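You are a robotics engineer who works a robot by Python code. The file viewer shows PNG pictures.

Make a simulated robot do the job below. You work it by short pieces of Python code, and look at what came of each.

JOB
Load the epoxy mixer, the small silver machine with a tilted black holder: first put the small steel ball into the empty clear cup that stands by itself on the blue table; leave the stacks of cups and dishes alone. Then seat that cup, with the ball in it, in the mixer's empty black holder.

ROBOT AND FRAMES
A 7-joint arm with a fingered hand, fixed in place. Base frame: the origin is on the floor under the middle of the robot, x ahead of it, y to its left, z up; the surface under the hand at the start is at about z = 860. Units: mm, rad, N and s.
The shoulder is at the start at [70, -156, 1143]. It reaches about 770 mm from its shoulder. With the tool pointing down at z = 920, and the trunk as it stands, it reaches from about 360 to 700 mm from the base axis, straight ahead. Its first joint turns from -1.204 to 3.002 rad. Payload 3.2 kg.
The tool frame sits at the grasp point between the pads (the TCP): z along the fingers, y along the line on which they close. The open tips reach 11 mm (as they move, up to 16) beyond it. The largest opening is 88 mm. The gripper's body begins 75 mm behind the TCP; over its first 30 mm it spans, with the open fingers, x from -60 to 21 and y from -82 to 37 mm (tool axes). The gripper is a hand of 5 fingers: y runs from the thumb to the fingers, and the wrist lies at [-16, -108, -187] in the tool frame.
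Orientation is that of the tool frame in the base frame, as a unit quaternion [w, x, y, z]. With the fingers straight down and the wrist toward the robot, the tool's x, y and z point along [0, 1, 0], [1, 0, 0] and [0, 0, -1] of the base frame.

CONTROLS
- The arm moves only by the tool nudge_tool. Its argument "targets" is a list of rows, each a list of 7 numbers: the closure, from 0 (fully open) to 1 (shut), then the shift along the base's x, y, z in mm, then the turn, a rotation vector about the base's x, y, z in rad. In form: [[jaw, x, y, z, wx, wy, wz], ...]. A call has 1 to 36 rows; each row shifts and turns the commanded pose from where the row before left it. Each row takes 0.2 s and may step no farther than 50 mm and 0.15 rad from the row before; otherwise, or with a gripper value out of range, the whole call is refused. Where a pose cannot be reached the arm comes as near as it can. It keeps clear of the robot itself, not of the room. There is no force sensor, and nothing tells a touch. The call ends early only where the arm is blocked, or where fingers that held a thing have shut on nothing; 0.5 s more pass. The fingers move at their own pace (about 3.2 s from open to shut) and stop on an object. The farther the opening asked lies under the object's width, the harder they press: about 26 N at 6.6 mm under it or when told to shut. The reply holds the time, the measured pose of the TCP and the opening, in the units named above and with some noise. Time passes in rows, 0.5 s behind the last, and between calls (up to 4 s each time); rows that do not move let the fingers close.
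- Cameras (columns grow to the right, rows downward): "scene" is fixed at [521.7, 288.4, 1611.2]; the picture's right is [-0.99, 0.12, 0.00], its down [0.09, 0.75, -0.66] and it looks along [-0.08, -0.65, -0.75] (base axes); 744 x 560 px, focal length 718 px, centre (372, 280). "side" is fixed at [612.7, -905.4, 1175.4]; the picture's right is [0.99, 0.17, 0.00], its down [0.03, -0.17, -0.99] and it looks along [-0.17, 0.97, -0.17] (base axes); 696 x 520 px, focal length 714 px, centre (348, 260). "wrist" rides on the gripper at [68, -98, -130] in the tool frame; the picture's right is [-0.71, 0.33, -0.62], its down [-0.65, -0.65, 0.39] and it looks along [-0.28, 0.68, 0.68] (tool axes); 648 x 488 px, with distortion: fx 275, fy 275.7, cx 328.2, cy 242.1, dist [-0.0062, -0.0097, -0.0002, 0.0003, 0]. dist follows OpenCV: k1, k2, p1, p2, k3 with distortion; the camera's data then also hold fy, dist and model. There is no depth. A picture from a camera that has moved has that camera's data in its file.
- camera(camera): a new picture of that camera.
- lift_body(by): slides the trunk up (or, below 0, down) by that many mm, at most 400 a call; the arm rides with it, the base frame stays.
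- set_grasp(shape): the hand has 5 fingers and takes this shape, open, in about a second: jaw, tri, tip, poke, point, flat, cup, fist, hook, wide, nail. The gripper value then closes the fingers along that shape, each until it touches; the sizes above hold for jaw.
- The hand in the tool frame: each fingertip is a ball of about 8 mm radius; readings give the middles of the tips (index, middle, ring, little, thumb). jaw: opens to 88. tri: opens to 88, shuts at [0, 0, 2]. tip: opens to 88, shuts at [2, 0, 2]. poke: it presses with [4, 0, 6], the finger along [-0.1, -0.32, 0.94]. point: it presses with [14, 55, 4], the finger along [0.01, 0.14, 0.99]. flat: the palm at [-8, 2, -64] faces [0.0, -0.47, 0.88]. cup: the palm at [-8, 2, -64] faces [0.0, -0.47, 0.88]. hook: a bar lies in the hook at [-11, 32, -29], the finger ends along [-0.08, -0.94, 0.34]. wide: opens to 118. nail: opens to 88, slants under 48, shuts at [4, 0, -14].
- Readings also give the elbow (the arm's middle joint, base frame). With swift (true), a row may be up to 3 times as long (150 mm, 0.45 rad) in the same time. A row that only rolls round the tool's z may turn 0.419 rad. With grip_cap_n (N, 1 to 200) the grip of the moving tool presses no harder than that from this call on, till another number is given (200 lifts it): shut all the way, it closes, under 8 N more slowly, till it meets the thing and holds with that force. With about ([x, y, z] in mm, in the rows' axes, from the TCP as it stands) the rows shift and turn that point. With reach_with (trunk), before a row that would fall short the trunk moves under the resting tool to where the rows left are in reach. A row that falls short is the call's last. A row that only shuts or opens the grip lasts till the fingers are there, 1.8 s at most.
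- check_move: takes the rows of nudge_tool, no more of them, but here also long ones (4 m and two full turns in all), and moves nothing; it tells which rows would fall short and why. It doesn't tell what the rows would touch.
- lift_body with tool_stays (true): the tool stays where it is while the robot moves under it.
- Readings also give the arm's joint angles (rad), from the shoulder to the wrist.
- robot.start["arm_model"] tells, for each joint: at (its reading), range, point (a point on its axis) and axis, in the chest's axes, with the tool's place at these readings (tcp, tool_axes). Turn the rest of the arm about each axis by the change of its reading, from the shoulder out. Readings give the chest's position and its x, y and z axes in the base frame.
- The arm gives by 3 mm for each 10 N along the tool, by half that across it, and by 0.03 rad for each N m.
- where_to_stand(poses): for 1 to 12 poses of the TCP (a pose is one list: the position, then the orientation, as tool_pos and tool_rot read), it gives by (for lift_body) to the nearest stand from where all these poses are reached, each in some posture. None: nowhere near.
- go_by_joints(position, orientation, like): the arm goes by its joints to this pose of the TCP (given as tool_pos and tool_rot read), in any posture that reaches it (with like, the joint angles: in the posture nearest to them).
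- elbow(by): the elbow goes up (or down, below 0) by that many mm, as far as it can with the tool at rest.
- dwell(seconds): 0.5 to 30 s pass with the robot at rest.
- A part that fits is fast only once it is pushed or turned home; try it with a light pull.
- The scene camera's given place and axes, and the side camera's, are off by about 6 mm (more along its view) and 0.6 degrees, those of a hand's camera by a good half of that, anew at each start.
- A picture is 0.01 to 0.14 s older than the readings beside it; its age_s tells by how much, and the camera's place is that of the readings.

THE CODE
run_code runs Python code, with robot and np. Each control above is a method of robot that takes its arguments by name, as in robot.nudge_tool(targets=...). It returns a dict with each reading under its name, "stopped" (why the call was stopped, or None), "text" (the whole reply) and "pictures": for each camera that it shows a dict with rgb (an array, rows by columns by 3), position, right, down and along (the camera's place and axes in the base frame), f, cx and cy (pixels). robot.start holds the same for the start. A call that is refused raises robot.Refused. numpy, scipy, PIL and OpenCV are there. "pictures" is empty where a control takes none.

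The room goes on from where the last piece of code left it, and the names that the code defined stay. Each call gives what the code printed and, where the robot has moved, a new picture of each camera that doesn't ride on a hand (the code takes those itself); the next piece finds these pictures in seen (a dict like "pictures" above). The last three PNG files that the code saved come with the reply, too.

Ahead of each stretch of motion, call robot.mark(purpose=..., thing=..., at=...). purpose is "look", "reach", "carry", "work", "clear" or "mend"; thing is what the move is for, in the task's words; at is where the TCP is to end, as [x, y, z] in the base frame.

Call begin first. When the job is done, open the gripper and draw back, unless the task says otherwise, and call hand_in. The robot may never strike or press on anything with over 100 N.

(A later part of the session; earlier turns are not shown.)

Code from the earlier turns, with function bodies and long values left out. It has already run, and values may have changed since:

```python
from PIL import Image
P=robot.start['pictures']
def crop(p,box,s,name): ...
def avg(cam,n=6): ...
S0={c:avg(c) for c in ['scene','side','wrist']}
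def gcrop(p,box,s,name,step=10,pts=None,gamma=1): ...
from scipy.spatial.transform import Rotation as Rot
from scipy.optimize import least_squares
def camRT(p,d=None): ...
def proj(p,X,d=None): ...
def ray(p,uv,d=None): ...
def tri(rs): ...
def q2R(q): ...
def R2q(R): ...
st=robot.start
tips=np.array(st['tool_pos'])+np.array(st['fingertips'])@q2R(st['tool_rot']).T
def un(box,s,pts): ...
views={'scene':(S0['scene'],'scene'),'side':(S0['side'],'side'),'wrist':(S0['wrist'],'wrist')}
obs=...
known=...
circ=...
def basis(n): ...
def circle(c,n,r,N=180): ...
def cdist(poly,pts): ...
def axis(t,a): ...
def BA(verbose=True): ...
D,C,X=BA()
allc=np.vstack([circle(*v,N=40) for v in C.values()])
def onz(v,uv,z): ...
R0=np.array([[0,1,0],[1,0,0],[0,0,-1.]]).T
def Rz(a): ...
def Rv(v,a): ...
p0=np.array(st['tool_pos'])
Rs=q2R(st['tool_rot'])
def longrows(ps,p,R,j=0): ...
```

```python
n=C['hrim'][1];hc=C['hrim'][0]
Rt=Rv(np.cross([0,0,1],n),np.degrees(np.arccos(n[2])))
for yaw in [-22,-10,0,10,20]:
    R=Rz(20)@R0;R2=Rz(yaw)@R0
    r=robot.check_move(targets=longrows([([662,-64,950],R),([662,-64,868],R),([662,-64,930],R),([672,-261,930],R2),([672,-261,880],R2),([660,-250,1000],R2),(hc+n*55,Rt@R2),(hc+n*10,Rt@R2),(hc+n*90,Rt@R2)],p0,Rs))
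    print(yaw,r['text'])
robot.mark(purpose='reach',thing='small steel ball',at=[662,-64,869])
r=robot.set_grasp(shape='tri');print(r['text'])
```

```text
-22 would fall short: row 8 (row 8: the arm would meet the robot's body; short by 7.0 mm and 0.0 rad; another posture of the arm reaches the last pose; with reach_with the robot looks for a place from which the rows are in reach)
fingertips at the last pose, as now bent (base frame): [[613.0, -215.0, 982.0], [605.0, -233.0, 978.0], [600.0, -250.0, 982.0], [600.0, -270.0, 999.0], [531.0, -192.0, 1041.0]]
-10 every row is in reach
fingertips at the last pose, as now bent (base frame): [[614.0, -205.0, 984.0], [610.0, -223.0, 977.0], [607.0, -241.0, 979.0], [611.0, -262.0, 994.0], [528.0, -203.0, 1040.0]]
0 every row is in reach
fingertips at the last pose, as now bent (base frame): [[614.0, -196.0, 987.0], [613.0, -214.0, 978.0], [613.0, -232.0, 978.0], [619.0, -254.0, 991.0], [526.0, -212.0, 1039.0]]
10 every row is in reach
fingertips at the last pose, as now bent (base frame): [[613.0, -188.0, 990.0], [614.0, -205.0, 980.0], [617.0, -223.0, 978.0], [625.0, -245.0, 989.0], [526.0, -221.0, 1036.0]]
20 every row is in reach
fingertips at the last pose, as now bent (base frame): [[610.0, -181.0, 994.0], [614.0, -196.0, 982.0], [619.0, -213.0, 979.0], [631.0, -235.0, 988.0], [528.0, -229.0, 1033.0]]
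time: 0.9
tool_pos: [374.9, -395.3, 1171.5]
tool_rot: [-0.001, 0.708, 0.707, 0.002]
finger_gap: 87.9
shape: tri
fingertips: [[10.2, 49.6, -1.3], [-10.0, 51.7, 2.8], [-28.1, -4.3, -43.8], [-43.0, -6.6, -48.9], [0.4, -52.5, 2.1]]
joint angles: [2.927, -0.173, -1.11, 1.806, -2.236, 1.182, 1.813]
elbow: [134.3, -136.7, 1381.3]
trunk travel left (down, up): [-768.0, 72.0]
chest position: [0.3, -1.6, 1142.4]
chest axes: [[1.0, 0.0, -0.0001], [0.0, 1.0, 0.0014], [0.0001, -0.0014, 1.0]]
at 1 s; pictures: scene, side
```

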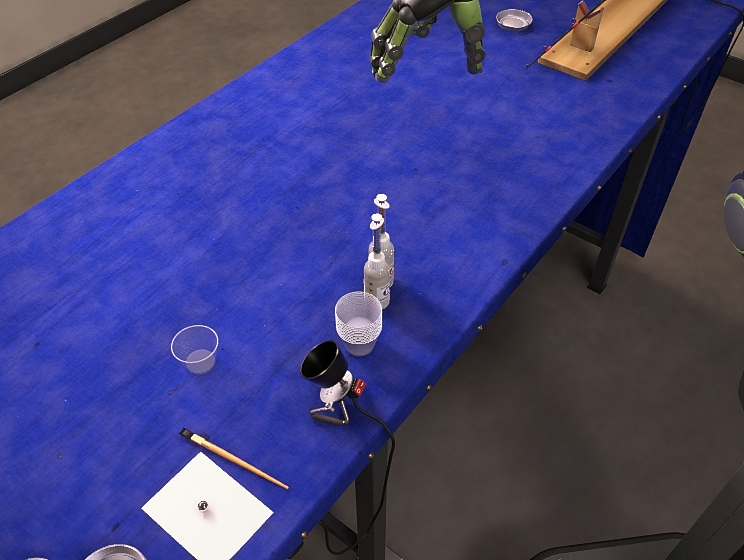

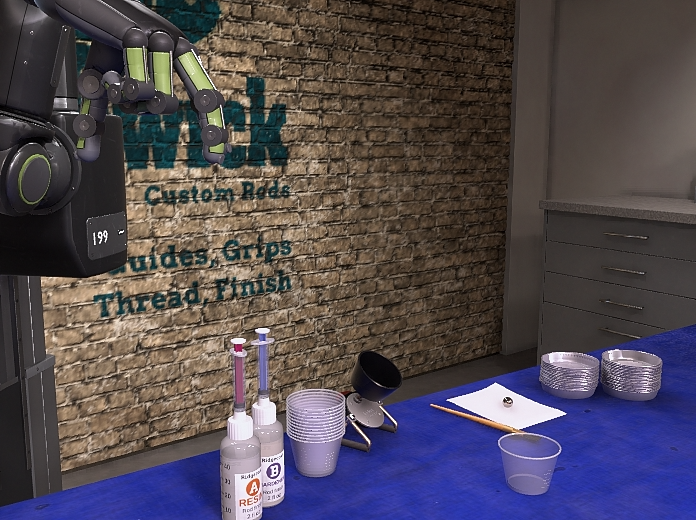

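```python
from scipy.spatial.transform import Slerp
cmd={'p':np.array([374.6,-395.2,1171.3]),'R':R0.copy(),'j':0.}
def bez(pts,t):
    pts=[np.array(p,float) for p in pts]
    while len(pts)>1: pts=[a*(1-t)+b*t for a,b in zip(pts[:-1],pts[1:])]
    return pts[0]
def plan(ctrl,R,j,N,rspan=(0,1),jspan=(0,1),start=None):
    s=start or cmd
    ts=np.linspace(0,1,400);pp=np.array([bez([s['p']]+list(ctrl),t) for t in ts])
    L=np.r_[0,np.cumsum(np.linalg.norm(np.diff(pp,axis=0),axis=1))];L=L/max(L[-1],1e-9)
    sl=Slerp([0,1],Rot.from_matrix([s['R'],R]));out=[]
    for i in range(1,N+1):
        u=i/N;u=u*u*(3-2*u)
        p=np.array([np.interp(u,L,pp[:,k]) for k in range(3)])
        a=np.clip((u-rspan[0])/(rspan[1]-rspan[0]),0,1);b=np.clip((i/N-jspan[0])/(jspan[1]-jspan[0]),0,1)
        out.append({'p':p,'R':sl(a).as_matrix(),'j':s['j']+(j-s['j'])*b})
    return out
def torows(path):
    rows=[];s=cmd
    for q in path:
        rows.append([float(x) for x in [np.clip(q['j'],0,1),*(q['p']-s['p']),*Rot.from_matrix(q['R']@s['R'].T).as_rotvec()]]);s=q
    return rows
def check(path):
    rows=np.array(torows(path))
    r=robot.check_move(targets=rows.tolist())
    print('max step',np.linalg.norm(rows[:,1:4],axis=1).max().round(1),np.linalg.norm(rows[:,4:],axis=1).max().round(3),r['text'].split('\n')[0])
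    return r['text'].startswith('every row')
def go(path,**kw):
    global last
    last=robot.nudge_tool(targets=torows(path),**kw)
    cmd.update(path[-1])
    print(last['text']);print('stopped',last['stopped'])
    print('cmd',cmd['p'],'err',np.array(last['tool_pos'])-cmd['p'],np.degrees(Rot.from_matrix(q2R(last['tool_rot'])@cmd['R'].T).as_rotvec()))
    return last
def tipsW(r): return np.array(r['tool_pos'])+np.array(r['fingertips'])@q2R(r['tool_rot']).T
Rb=Rz(20)@R0
path=plan([[520,-230,1140],[661,-65,1040],[661,-65,915]],Rb,0.66,18,rspan=(0,.8),jspan=(0,.8))
if check(path):
    go(path)
    S1={c:avg(c) for c in ['scene','side','wrist']};r1=last
    Image.fromarray(S1['wrist']['rgb']).resize((1296,976),Image.BICUBIC).save('a.png')
```

```text
max step 44.7 0.036 every row is in reach
time: 5.7
tool_pos: [659.9, -63.1, 916.5]
tool_rot: [0.001, 0.574, 0.819, 0.0]
finger_gap: 32.2
shape: tri
fingertips: [[9.0, 21.4, 1.9], [-9.5, 23.0, 3.0], [-27.7, -4.1, -47.3], [-42.4, -7.4, -53.4], [0.1, -22.1, 1.3]]
joint angles: [2.096, -0.264, -0.234, 1.127, -2.159, 0.494, 2.238]
elbow: [290.7, -98.8, 1242.6]
joints allow a turn about the tool's z of: [0.175, -0.698]
trunk travel left (down, up): [-768.0, 72.0]
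chest position: [1.5, -1.6, 1141.6]
chest axes: [[1.0, 0.0, -0.0012], [0.0, 1.0, 0.0006], [0.0012, -0.0006, 1.0]]
stopped None
cmd [661. -65. 915.] err [-1.1  1.9  1.5] [-0.07 -0.09 -0.05]
at 6 s; pictures: scene, side, a.png
```

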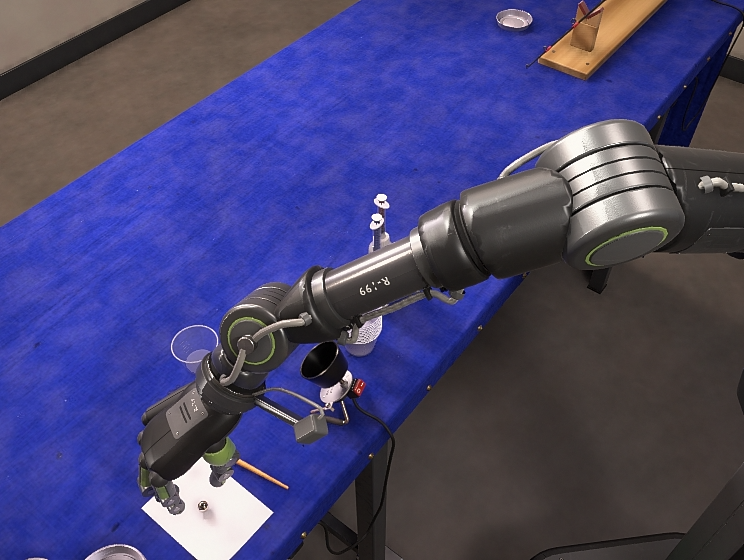

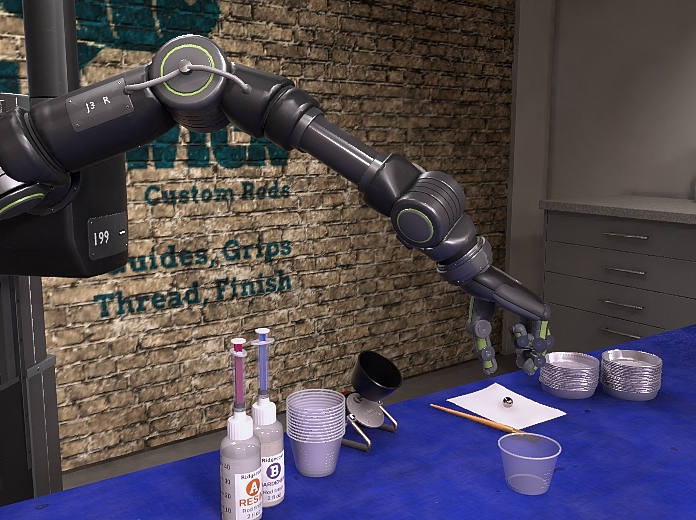

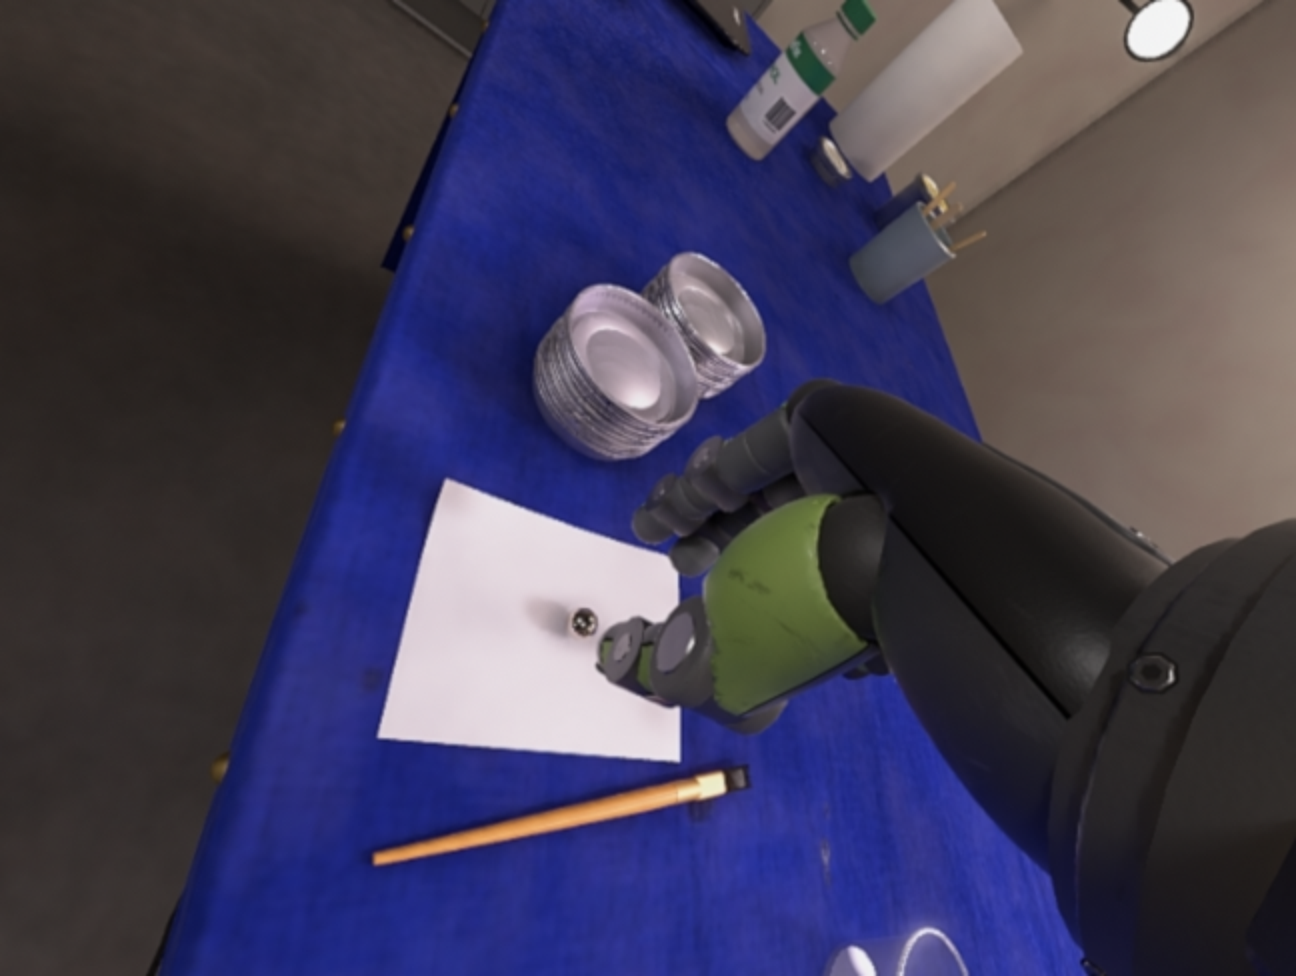

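```python
rr=robot.camera(camera='wrist');print(rr.keys(), rr.get('tool_pos'))
pw=S1['wrist'];print(pw['position'], np.array(r1['tool_pos'])+q2R(r1['tool_rot'])@[68,-98,-130])
print(q2R(st['tool_rot']).T@(S0['wrist']['position']-np.array(st['tool_pos'])),q2R(st['tool_rot']).T@(P['wrist']['position']-np.array(st['tool_pos'])), q2R(r1['tool_rot']).T@(pw['position']-np.array(r1['tool_pos'])))
t1=tipsW(r1)
pts=np.vstack([t1[[0,1,4]],X['ball']])
gcrop(S1['wrist'],(270,235,380,355),9,'a.png',pts=proj(S1['wrist'],pts,D['W']),gamma=.7)
gcrop(S1['side'],(465,325,565,415),10,'b.png',pts=proj(S1['side'],pts,D['side']),gamma=.7)
gcrop(S1['scene'],(145,440,245,530),10,'c.png',pts=proj(S1['scene'],pts,D['scene']),gamma=.7)
```

```text
dict_keys(['stopped', 'text', 'taken', 'pictures']) None
[ 544.4  -32.3 1046.8] [ 544.37  -32.47 1046.28]
[  69.54  -99.12 -129.54] [  69.54  -99.12 -129.54] [  68.15  -97.91 -130.52]
at 6 s; pictures: a.png, b.png, c.png
```

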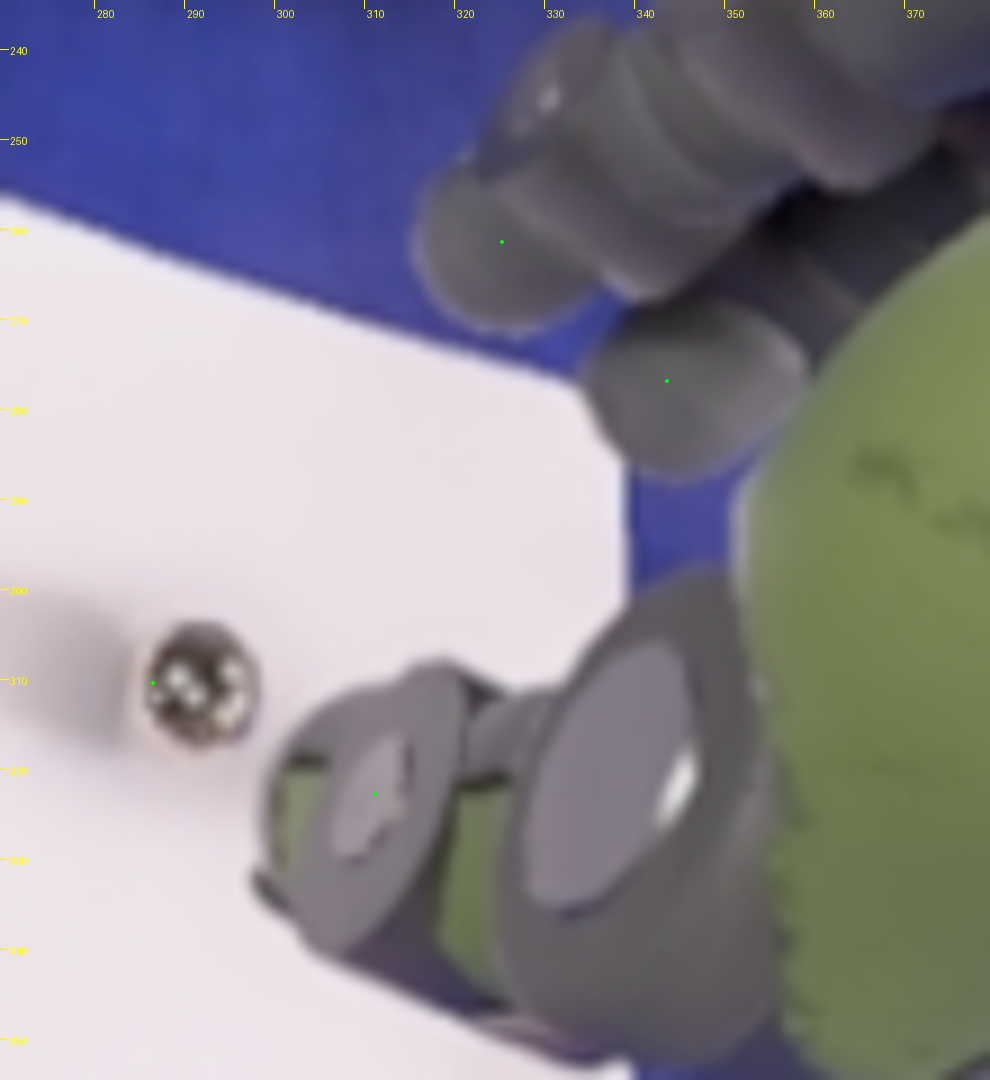

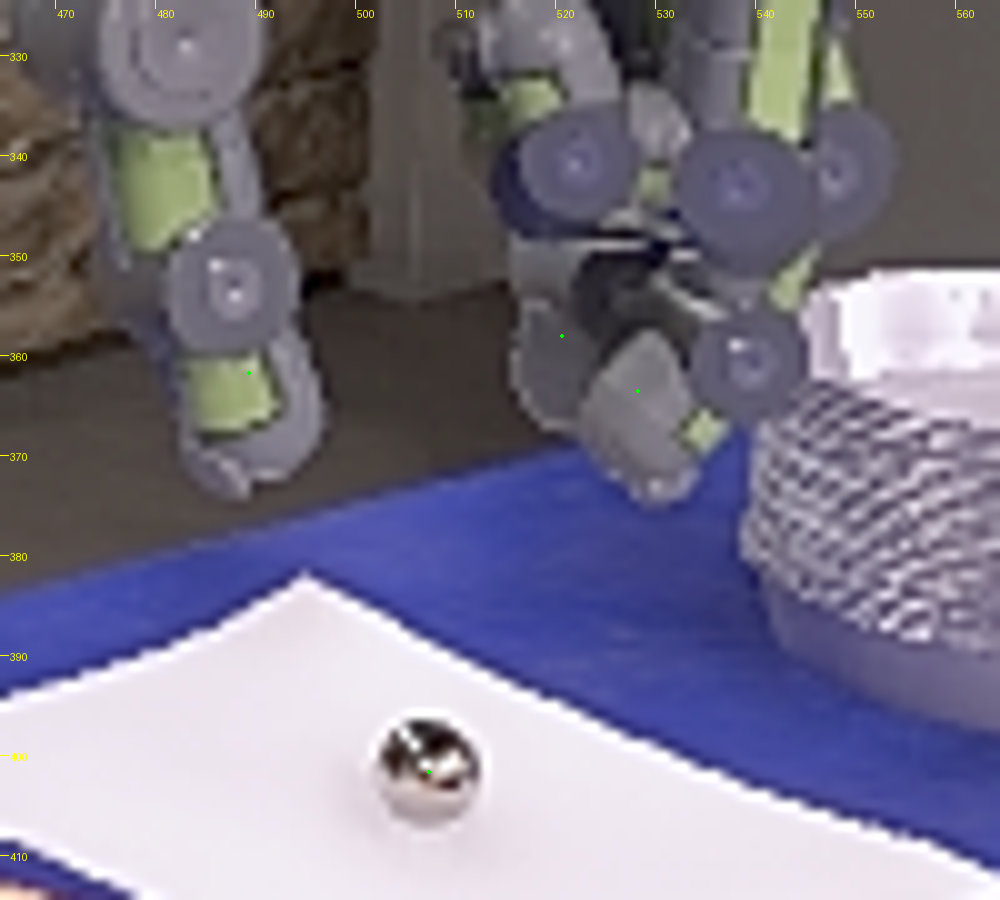

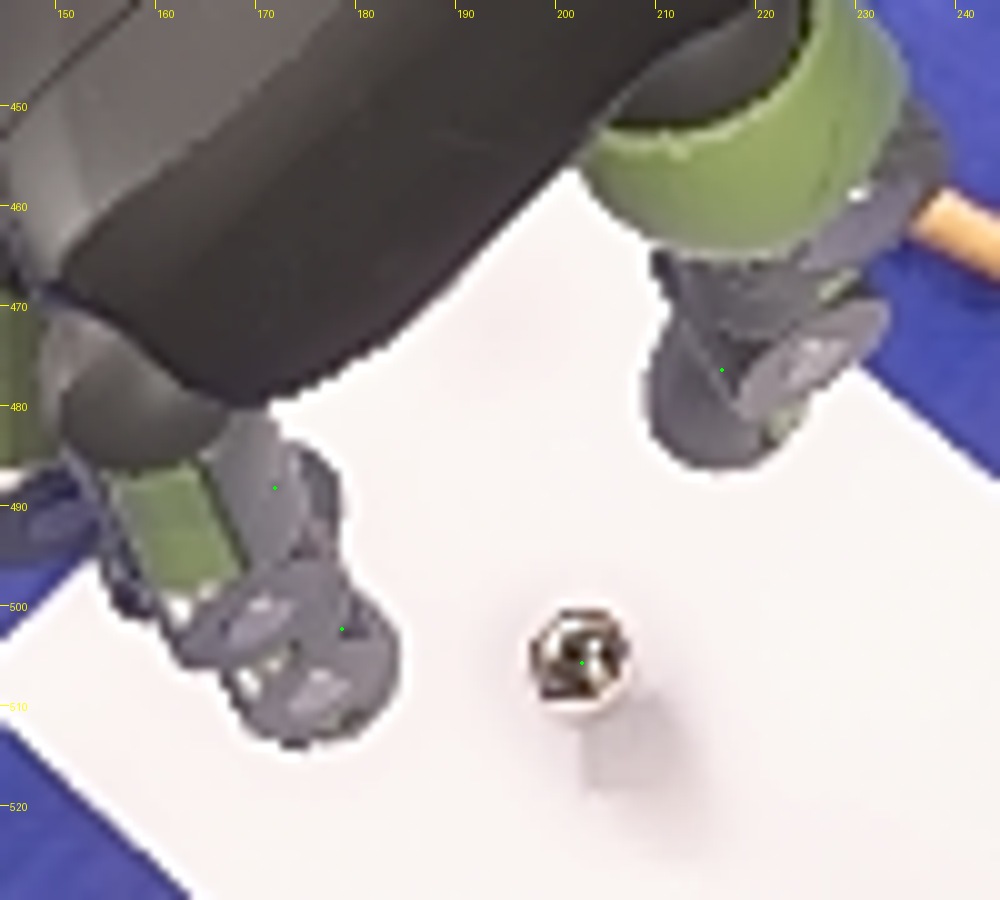

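```python
views['w1']=(S1['wrist'],'wrist')
def h2(x,y): return (x/2-.5,y/2-.5)
obs['ball']['w1']=(291.2,310.9);obs['pB']['w1']=h2(447,478);obs['pR']['w1']=h2(377,738);obs['pT']['w1']=h2(681,762);obs['brush']['w1']=h2(373,860)
def tool2viaCam(p,pt):
    Rc=q2R(r1['tool_rot']).T@camRT(S1['wrist'])[0]; Rc0=q2R(st['tool_rot']).T@camRT(S0['wrist'])[0]
    Rn=camRT(dict(right=[-0.71,0.33,-0.62],down=[-0.65,-0.65,0.39],along=[-0.28,0.68,0.68],position=[0,0,0]))[0]
    Rm=Rot.from_matrix([Rc,Rc0,Rn]).mean().as_matrix()
    R,t=camRT(p);return t+R@Rm.T@(np.array(pt)-[68.2,-98,-130])
f0=np.array(st['fingertips']);f1=np.array(r1['fingertips'])
known=[('side',tips[4],(88,151),1.5),('scene',tips[4],(473.5,66.5),1.5),
('wrist',tool2viaCam(S0['wrist'],f0[1]),(356,249.3),1.5),('wrist',tool2viaCam(S0['wrist'],f0[0]),(342.8,233.2),1.5),
('w1',tool2viaCam(pw,f1[0]),(325.8,261.3),1.),('w1',tool2viaCam(pw,f1[1]),(344.5,277.5),1.),('w1',tool2viaCam(pw,f1[4]),(311.8,324),1.5),
('side',t1[4],(489.7,365.5),1.),('side',t1[0],(521.8,361.2),1.),('side',t1[1],(529,366.7),1.),
('scene',t1[4],(216.8,478.3),1.),('scene',t1[0],(177.2,505.4),1.)]
D,C,X=BA()
for c,Xk,uv,s in known: print(c,proj(views[c][0],Xk,D['W'] if views[c][1]=='wrist' else D[c])[0]-uv)
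for c,uv in obs['ball'].items(): print(c,proj(views[c][0],X['ball'],D[c])[0]-uv)
```

```text
cost 22.69884707774601 218
scene [ 0.35 -1.55  6.97] [0.08 0.09 0.39]
side [-0.1  -2.03  1.2 ] [ 0.19 -0.03 -0.18]
W [ 0.77 -1.23 -1.47] [0.11 0.04 0.18]
cuprim (array([ 670.92, -260.9 ,  900.24]), array([0., 0., 1.]), np.float64(27.832021275998287))
cupbot (array([ 670.92, -260.9 ,  860.65]), array([0., 0., 1.]), np.float64(18.753912571610805))
hrim (array([ 522.42, -188.85,  941.3 ]), array([ 0.54, -0.23,  0.81]), np.float64(25.87777909524148))
hbot (array([ 507.73, -182.68,  919.54]), array([ 0.54, -0.23,  0.81]), np.float64(20.497326097053303))
tilt,az [ 36.21 -22.76] depth 26.967321516004617 cup h 39.59211901444199
sd [0.59 0.59 0.67 0.15 0.49 0.4  0.47 0.54 0.55 0.01 0.01 0.18 0.66 0.65 0.57 0.59 0.75]
ball [661.51 -65.17 868.9 ]
pL [729.23 -74.49 863.02]
pR [587.1  -51.75 861.28]
pT [ 667.14 -134.72  862.46]
pB [648.57   7.23 868.16]
brush [569.66 -76.68 863.45]
syrA [ 427.7  -364.5  1016.88]
syrB [ 437.91 -330.55 1016.85]
side [-0.24 -0.08]
scene [-0.08 -0.15]
wrist [-0.03  0.82]
wrist [-1.36  0.74]
w1 [0.6  0.35]
w1 [ 0.22 -0.51]
w1 [ 1.15 -0.96]
side [ 0.28 -0.6 ]
side [-0.39  0.07]
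side [0.04 0.05]
scene [-0.29  0.78]
scene [ 1.16 -0.16]
scene [0.02 0.05]
side [ 0.13 -0.03]
wrist [ 0.17 -0.28]
w1 [-0.12  0.16]
at 6 s; pictures: none, as the robot has not moved
```

```python
robot.mark(purpose='reach',thing='small steel ball',at=[660,-66,873.5])
tgt=cmd['p']+[-0.1,-2.8,-43.0]
path=plan([tgt+[0,0,25],tgt],Rb,0.73,6)
go(path)
S2={c:avg(c,4) for c in ['scene','side','wrist']};r2=last
t2=tipsW(r2);print(t2)
pts=np.vstack([t2[[0,1,4]],X['ball']])
print('ball in tool',q2R(r2['tool_rot']).T@(X['ball']-r2['tool_pos']))
gcrop(S2['wrist'],(280,235,390,355),8,'a.png',pts=proj(S2['wrist'],pts,D['W']),gamma=.7)
gcrop(S2['side'],(465,345,565,425),10,'b.png',pts=proj(S2['side'],pts,D['side']),gamma=.7)
gcrop(S2['scene'],(155,455,255,535),10,'c.png',pts=proj(S2['scene'],pts,D['scene']),gamma=.7)
```

```text
time: 7.3
tool_pos: [659.4, -67.6, 873.8]
tool_rot: [0.001, 0.574, 0.819, 0.0]
finger_gap: 23.0
shape: tri
fingertips: [[9.2, 19.0, 2.9], [-9.9, 19.2, 3.3], [-28.5, -3.3, -47.2], [-41.1, -6.9, -52.9], [0.5, -19.9, 2.7]]
joint angles: [1.995, -0.23, -0.209, 1.091, -2.117, 0.424, 2.157]
elbow: [304.4, -104.3, 1215.9]
joints allow a turn about the tool's z of: [0.175, -0.524]
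trunk travel left (down, up): [-768.0, 72.0]
chest position: [1.2, -1.6, 1141.6]
chest axes: [[1.0, 0.0, -0.0008], [0.0, 1.0, 0.0006], [0.0008, -0.0006, 1.0]]
stopped None
cmd [660.9 -67.8 872. ] err [-1.5  0.2  1.8] [-0.07 -0.09 -0.05]
[[ 674.13  -52.47  870.91]
 [ 680.83  -70.36  870.54]
 [ 665.95  -95.46  921.04]
 [ 666.85 -108.53  926.76]
 [ 640.53  -73.92  871.08]]
ball in tool [1.57 2.81 4.9 ]
at 7 s; pictures: scene, side, a.png, b.png, c.png
```

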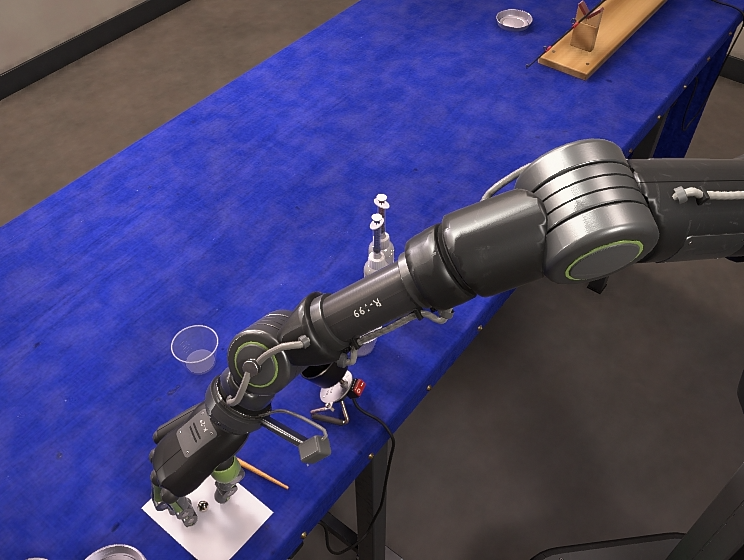

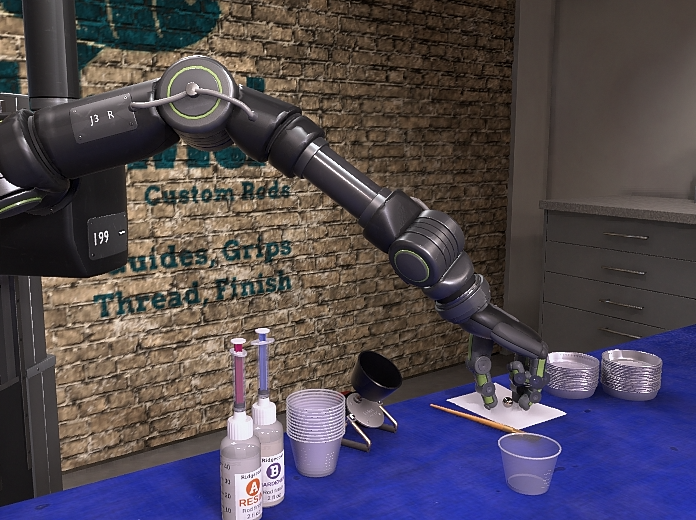

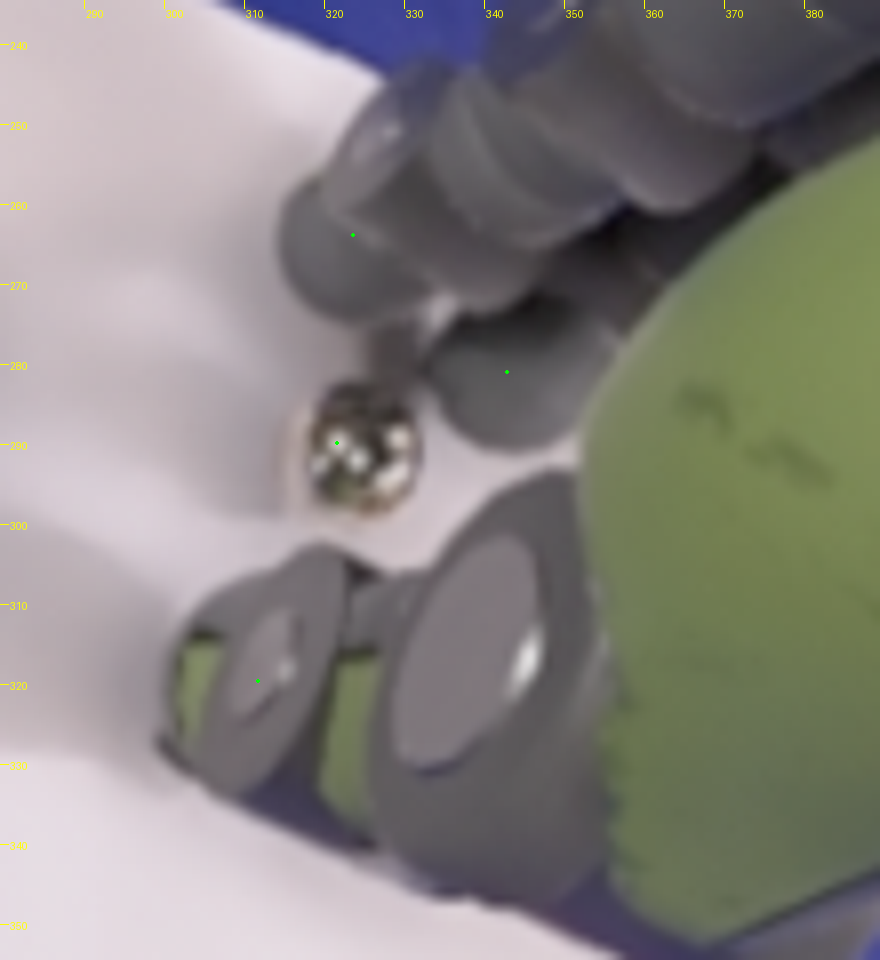

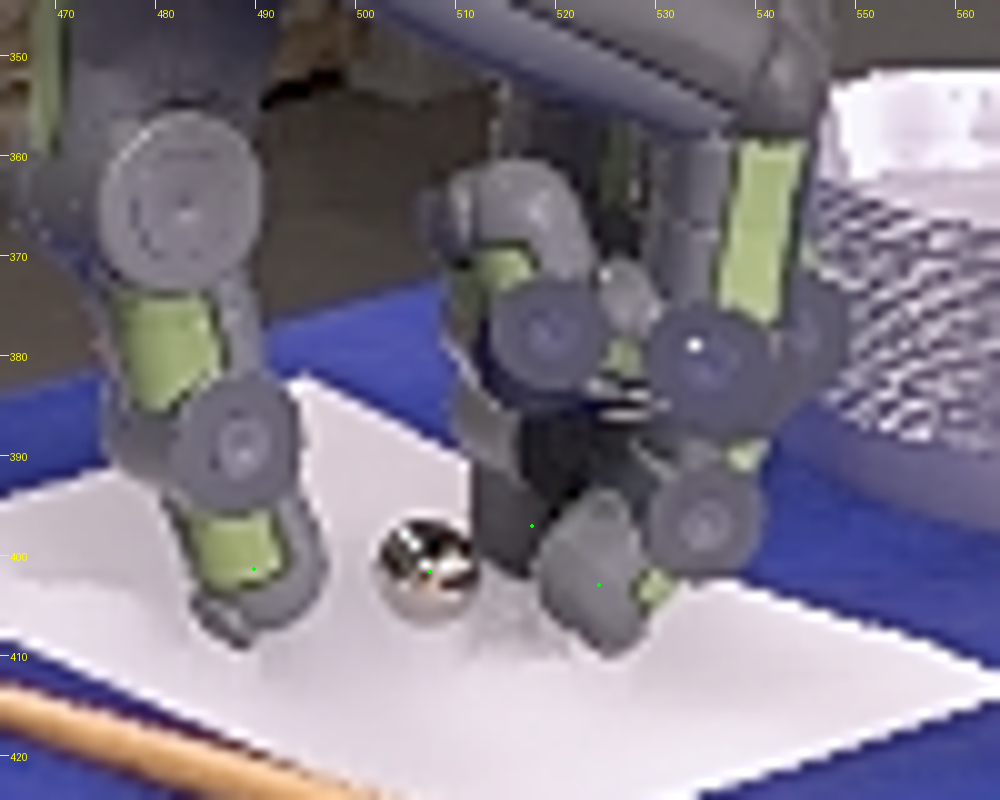

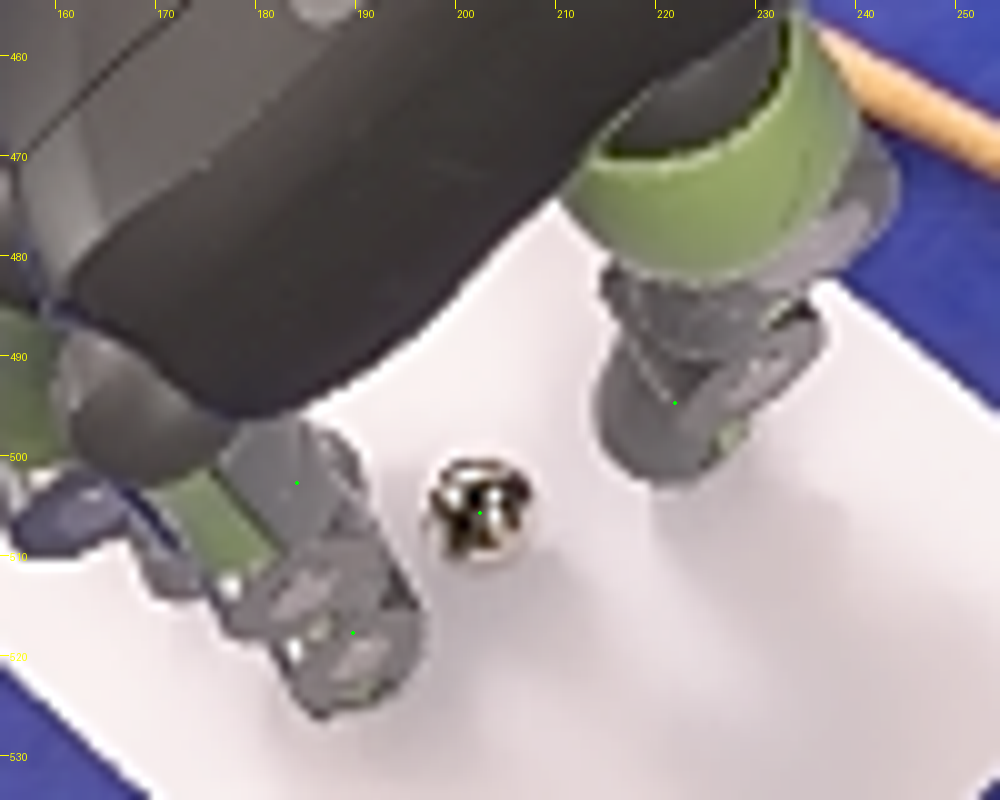

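```python
p=cmd['p']+[0,0.8,0]
path=[dict(p=p,R=Rb,j=0.78)]+[dict(p=p,R=Rb,j=1.)]*3
go(path,grip_cap_n=5)
S3={c:avg(c,3) for c in ['scene','side','wrist']};r3=last
t3=tipsW(r3);print(t3)
pts=np.vstack([t3[[0,1,4]],X['ball']])
gcrop(S3['wrist'],(280,235,390,355),8,'a.png',pts=proj(S3['wrist'],pts,D['W']),gamma=.7)
gcrop(S3['side'],(465,345,565,425),10,'b.png',pts=proj(S3['side'],pts,D['side']),gamma=.7)
gcrop(S3['scene'],(155,455,255,535),10,'c.png',pts=proj(S3['scene'],pts,D['scene']),gamma=.7)
```

```text
time: 10.4
tool_pos: [659.5, -65.6, 873.5]
tool_rot: [0.001, 0.574, 0.819, 0.0]
finger_gap: 3.1
shape: tri
fingertips: [[9.1, 9.7, 1.6], [-10.0, 7.3, 1.4], [-28.2, -3.9, -53.0], [-42.4, -5.9, -57.5], [0.6, -7.9, 2.3]]
joint angles: [1.995, -0.234, -0.213, 1.087, -2.119, 0.428, 2.162]
elbow: [304.0, -103.7, 1216.9]
joints allow a turn about the tool's z of: [0.175, -0.524]
trunk travel left (down, up): [-768.0, 72.0]
chest position: [1.0, -1.6, 1141.6]
chest axes: [[1.0, 0.0, -0.0007], [0.0, 1.0, 0.0006], [0.0007, -0.0006, 1.0]]
stopped None
cmd [660.9 -67.  872. ] err [-1.4  1.4  1.5] [-0.07 -0.09 -0.05]
[[ 665.52  -53.74  871.9 ]
 [ 669.78  -72.51  872.12]
 [ 665.37  -93.38  926.54]
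 [ 668.33 -107.4   931.06]
 [ 651.87  -67.73  871.19]]
at 11 s; pictures: scene, side, a.png, b.png, c.png
```

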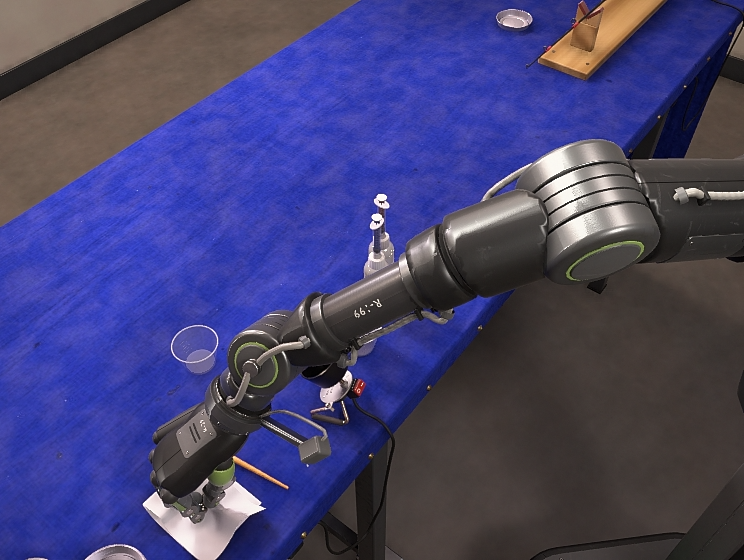

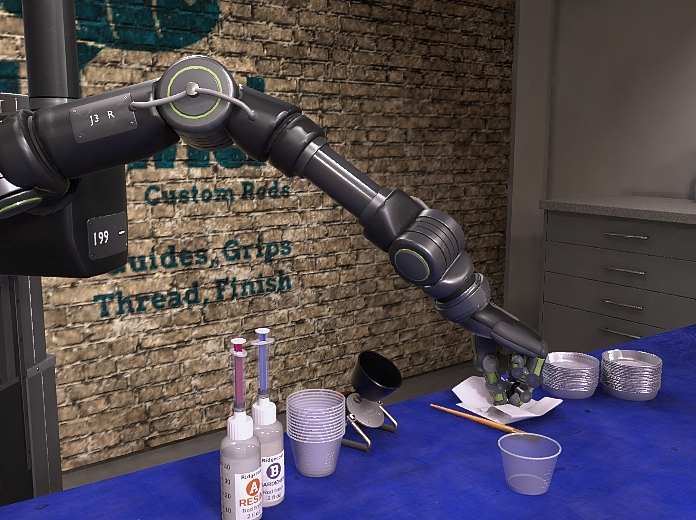

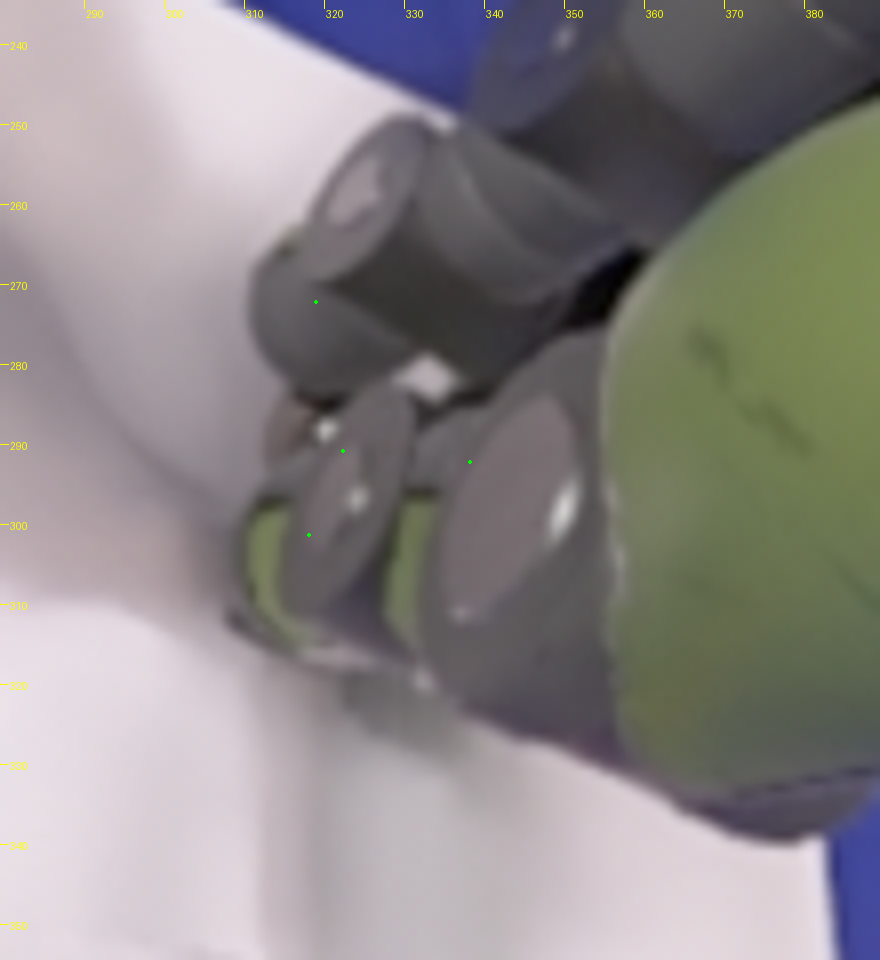

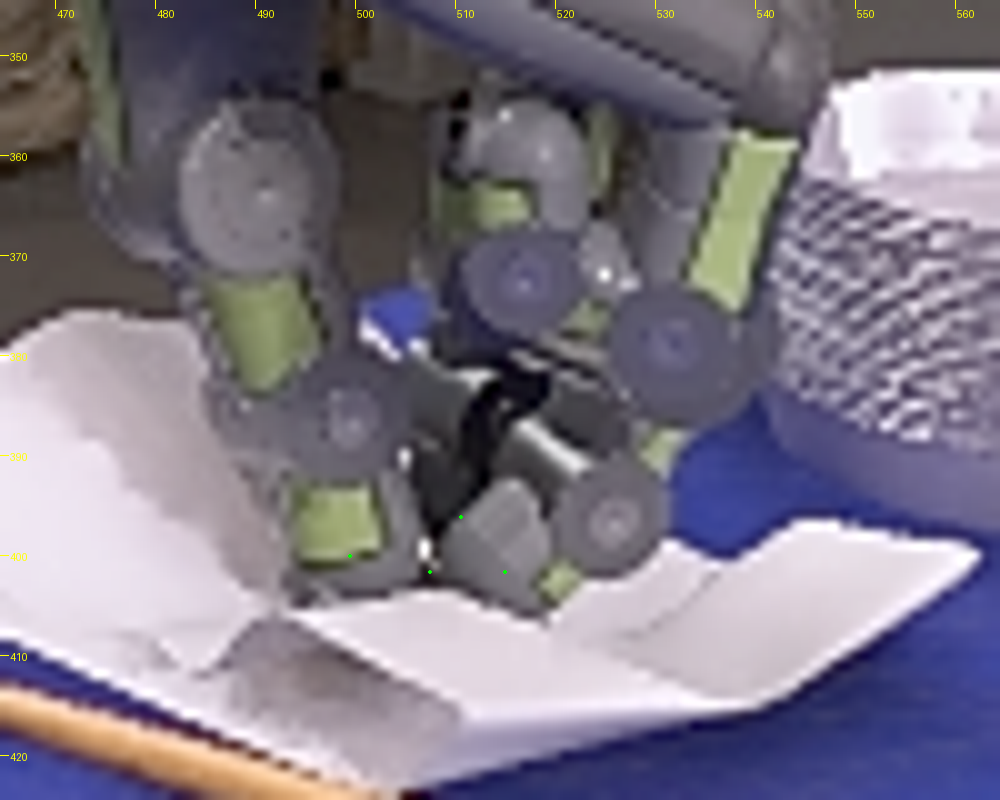

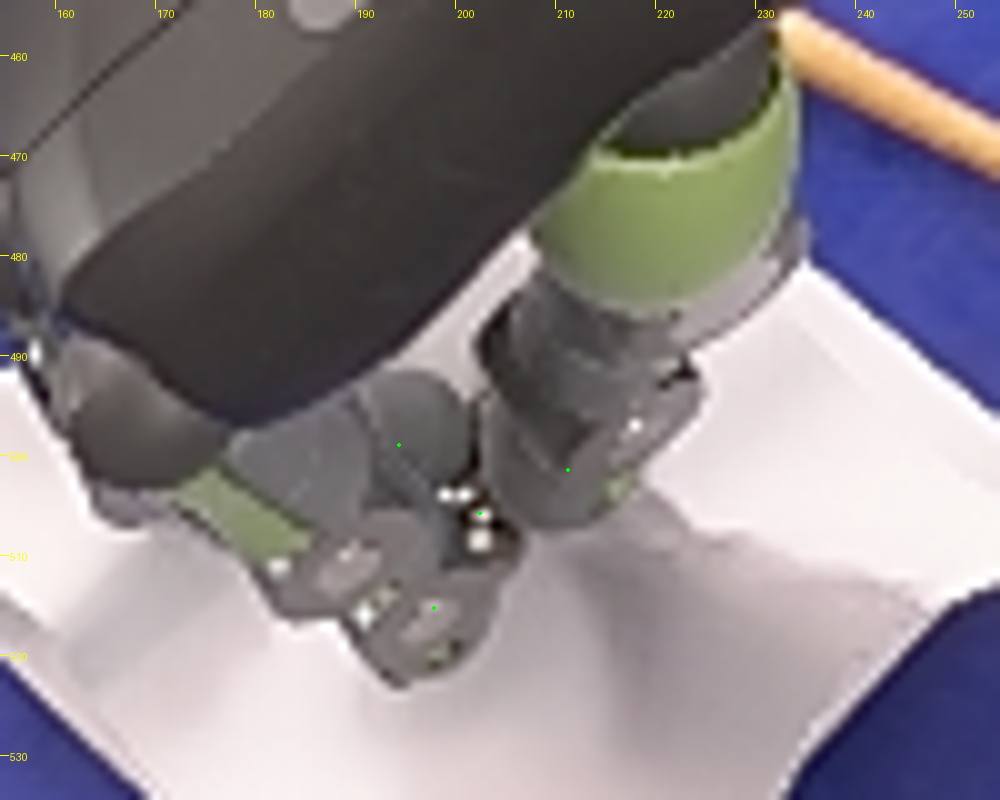

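```python
robot.mark(purpose='carry',thing='small steel ball',at=[671,-261,885])
p=cmd['p'].copy()
path=[dict(p=p+[0,0,z],R=Rb,j=1.) for z in [3,8,14,20]]
go(path)
S4={c:avg(c,3) for c in ['scene','side','wrist']};r4=last
t4=tipsW(r4);print(t4)
pts=np.vstack([t4[[0,1,4]],X['ball']])
gcrop(S4['wrist'],(230,215,400,385),6,'a.png',pts=proj(S4['wrist'],pts,D['W']),gamma=.7)
gcrop(S4['side'],(435,335,575,435),8,'b.png',pts=proj(S4['side'],pts,D['side']),gamma=.7)
gcrop(S4['scene'],(135,445,285,560),7,'c.png',pts=proj(S4['scene'],pts,D['scene']),gamma=.7)
```

```text
time: 12.1
tool_pos: [659.9, -67.2, 892.2]
tool_rot: [0.001, 0.574, 0.819, 0.0]
finger_gap: 0.0
shape: tri
fingertips: [[8.9, 5.4, -0.2], [-10.0, 5.5, 2.9], [-28.2, -3.9, -53.0], [-41.9, -6.1, -58.8], [0.3, -5.4, 2.7]]
joint angles: [2.04, -0.251, -0.234, 1.11, -2.119, 0.463, 2.185]
elbow: [300.6, -102.4, 1228.6]
joints allow a turn about the tool's z of: [0.175, -0.698]
trunk travel left (down, up): [-768.0, 72.0]
chest position: [1.6, -1.7, 1141.6]
chest axes: [[1.0, 0.0, -0.0012], [0.0, 1.0, 0.0007], [0.0012, -0.0007, 1.0]]
stopped in row 4: the held thing left the tool; the commanded pose is now the measured one
stopped stopped in row 4: the held thing left the tool; the commanded pose is now the measured one
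cmd [660.9 -67.  892. ] err [-1.  -0.2  0.2] [-0.07 -0.09 -0.05]
[[ 661.94  -56.99  892.39]
 [ 668.49  -74.73  889.32]
 [ 665.77  -94.98  945.24]
 [ 668.37 -108.6   951.06]
 [ 654.73  -68.76  889.49]]
at 13 s; pictures: scene, side, a.png, b.png, c.png
```

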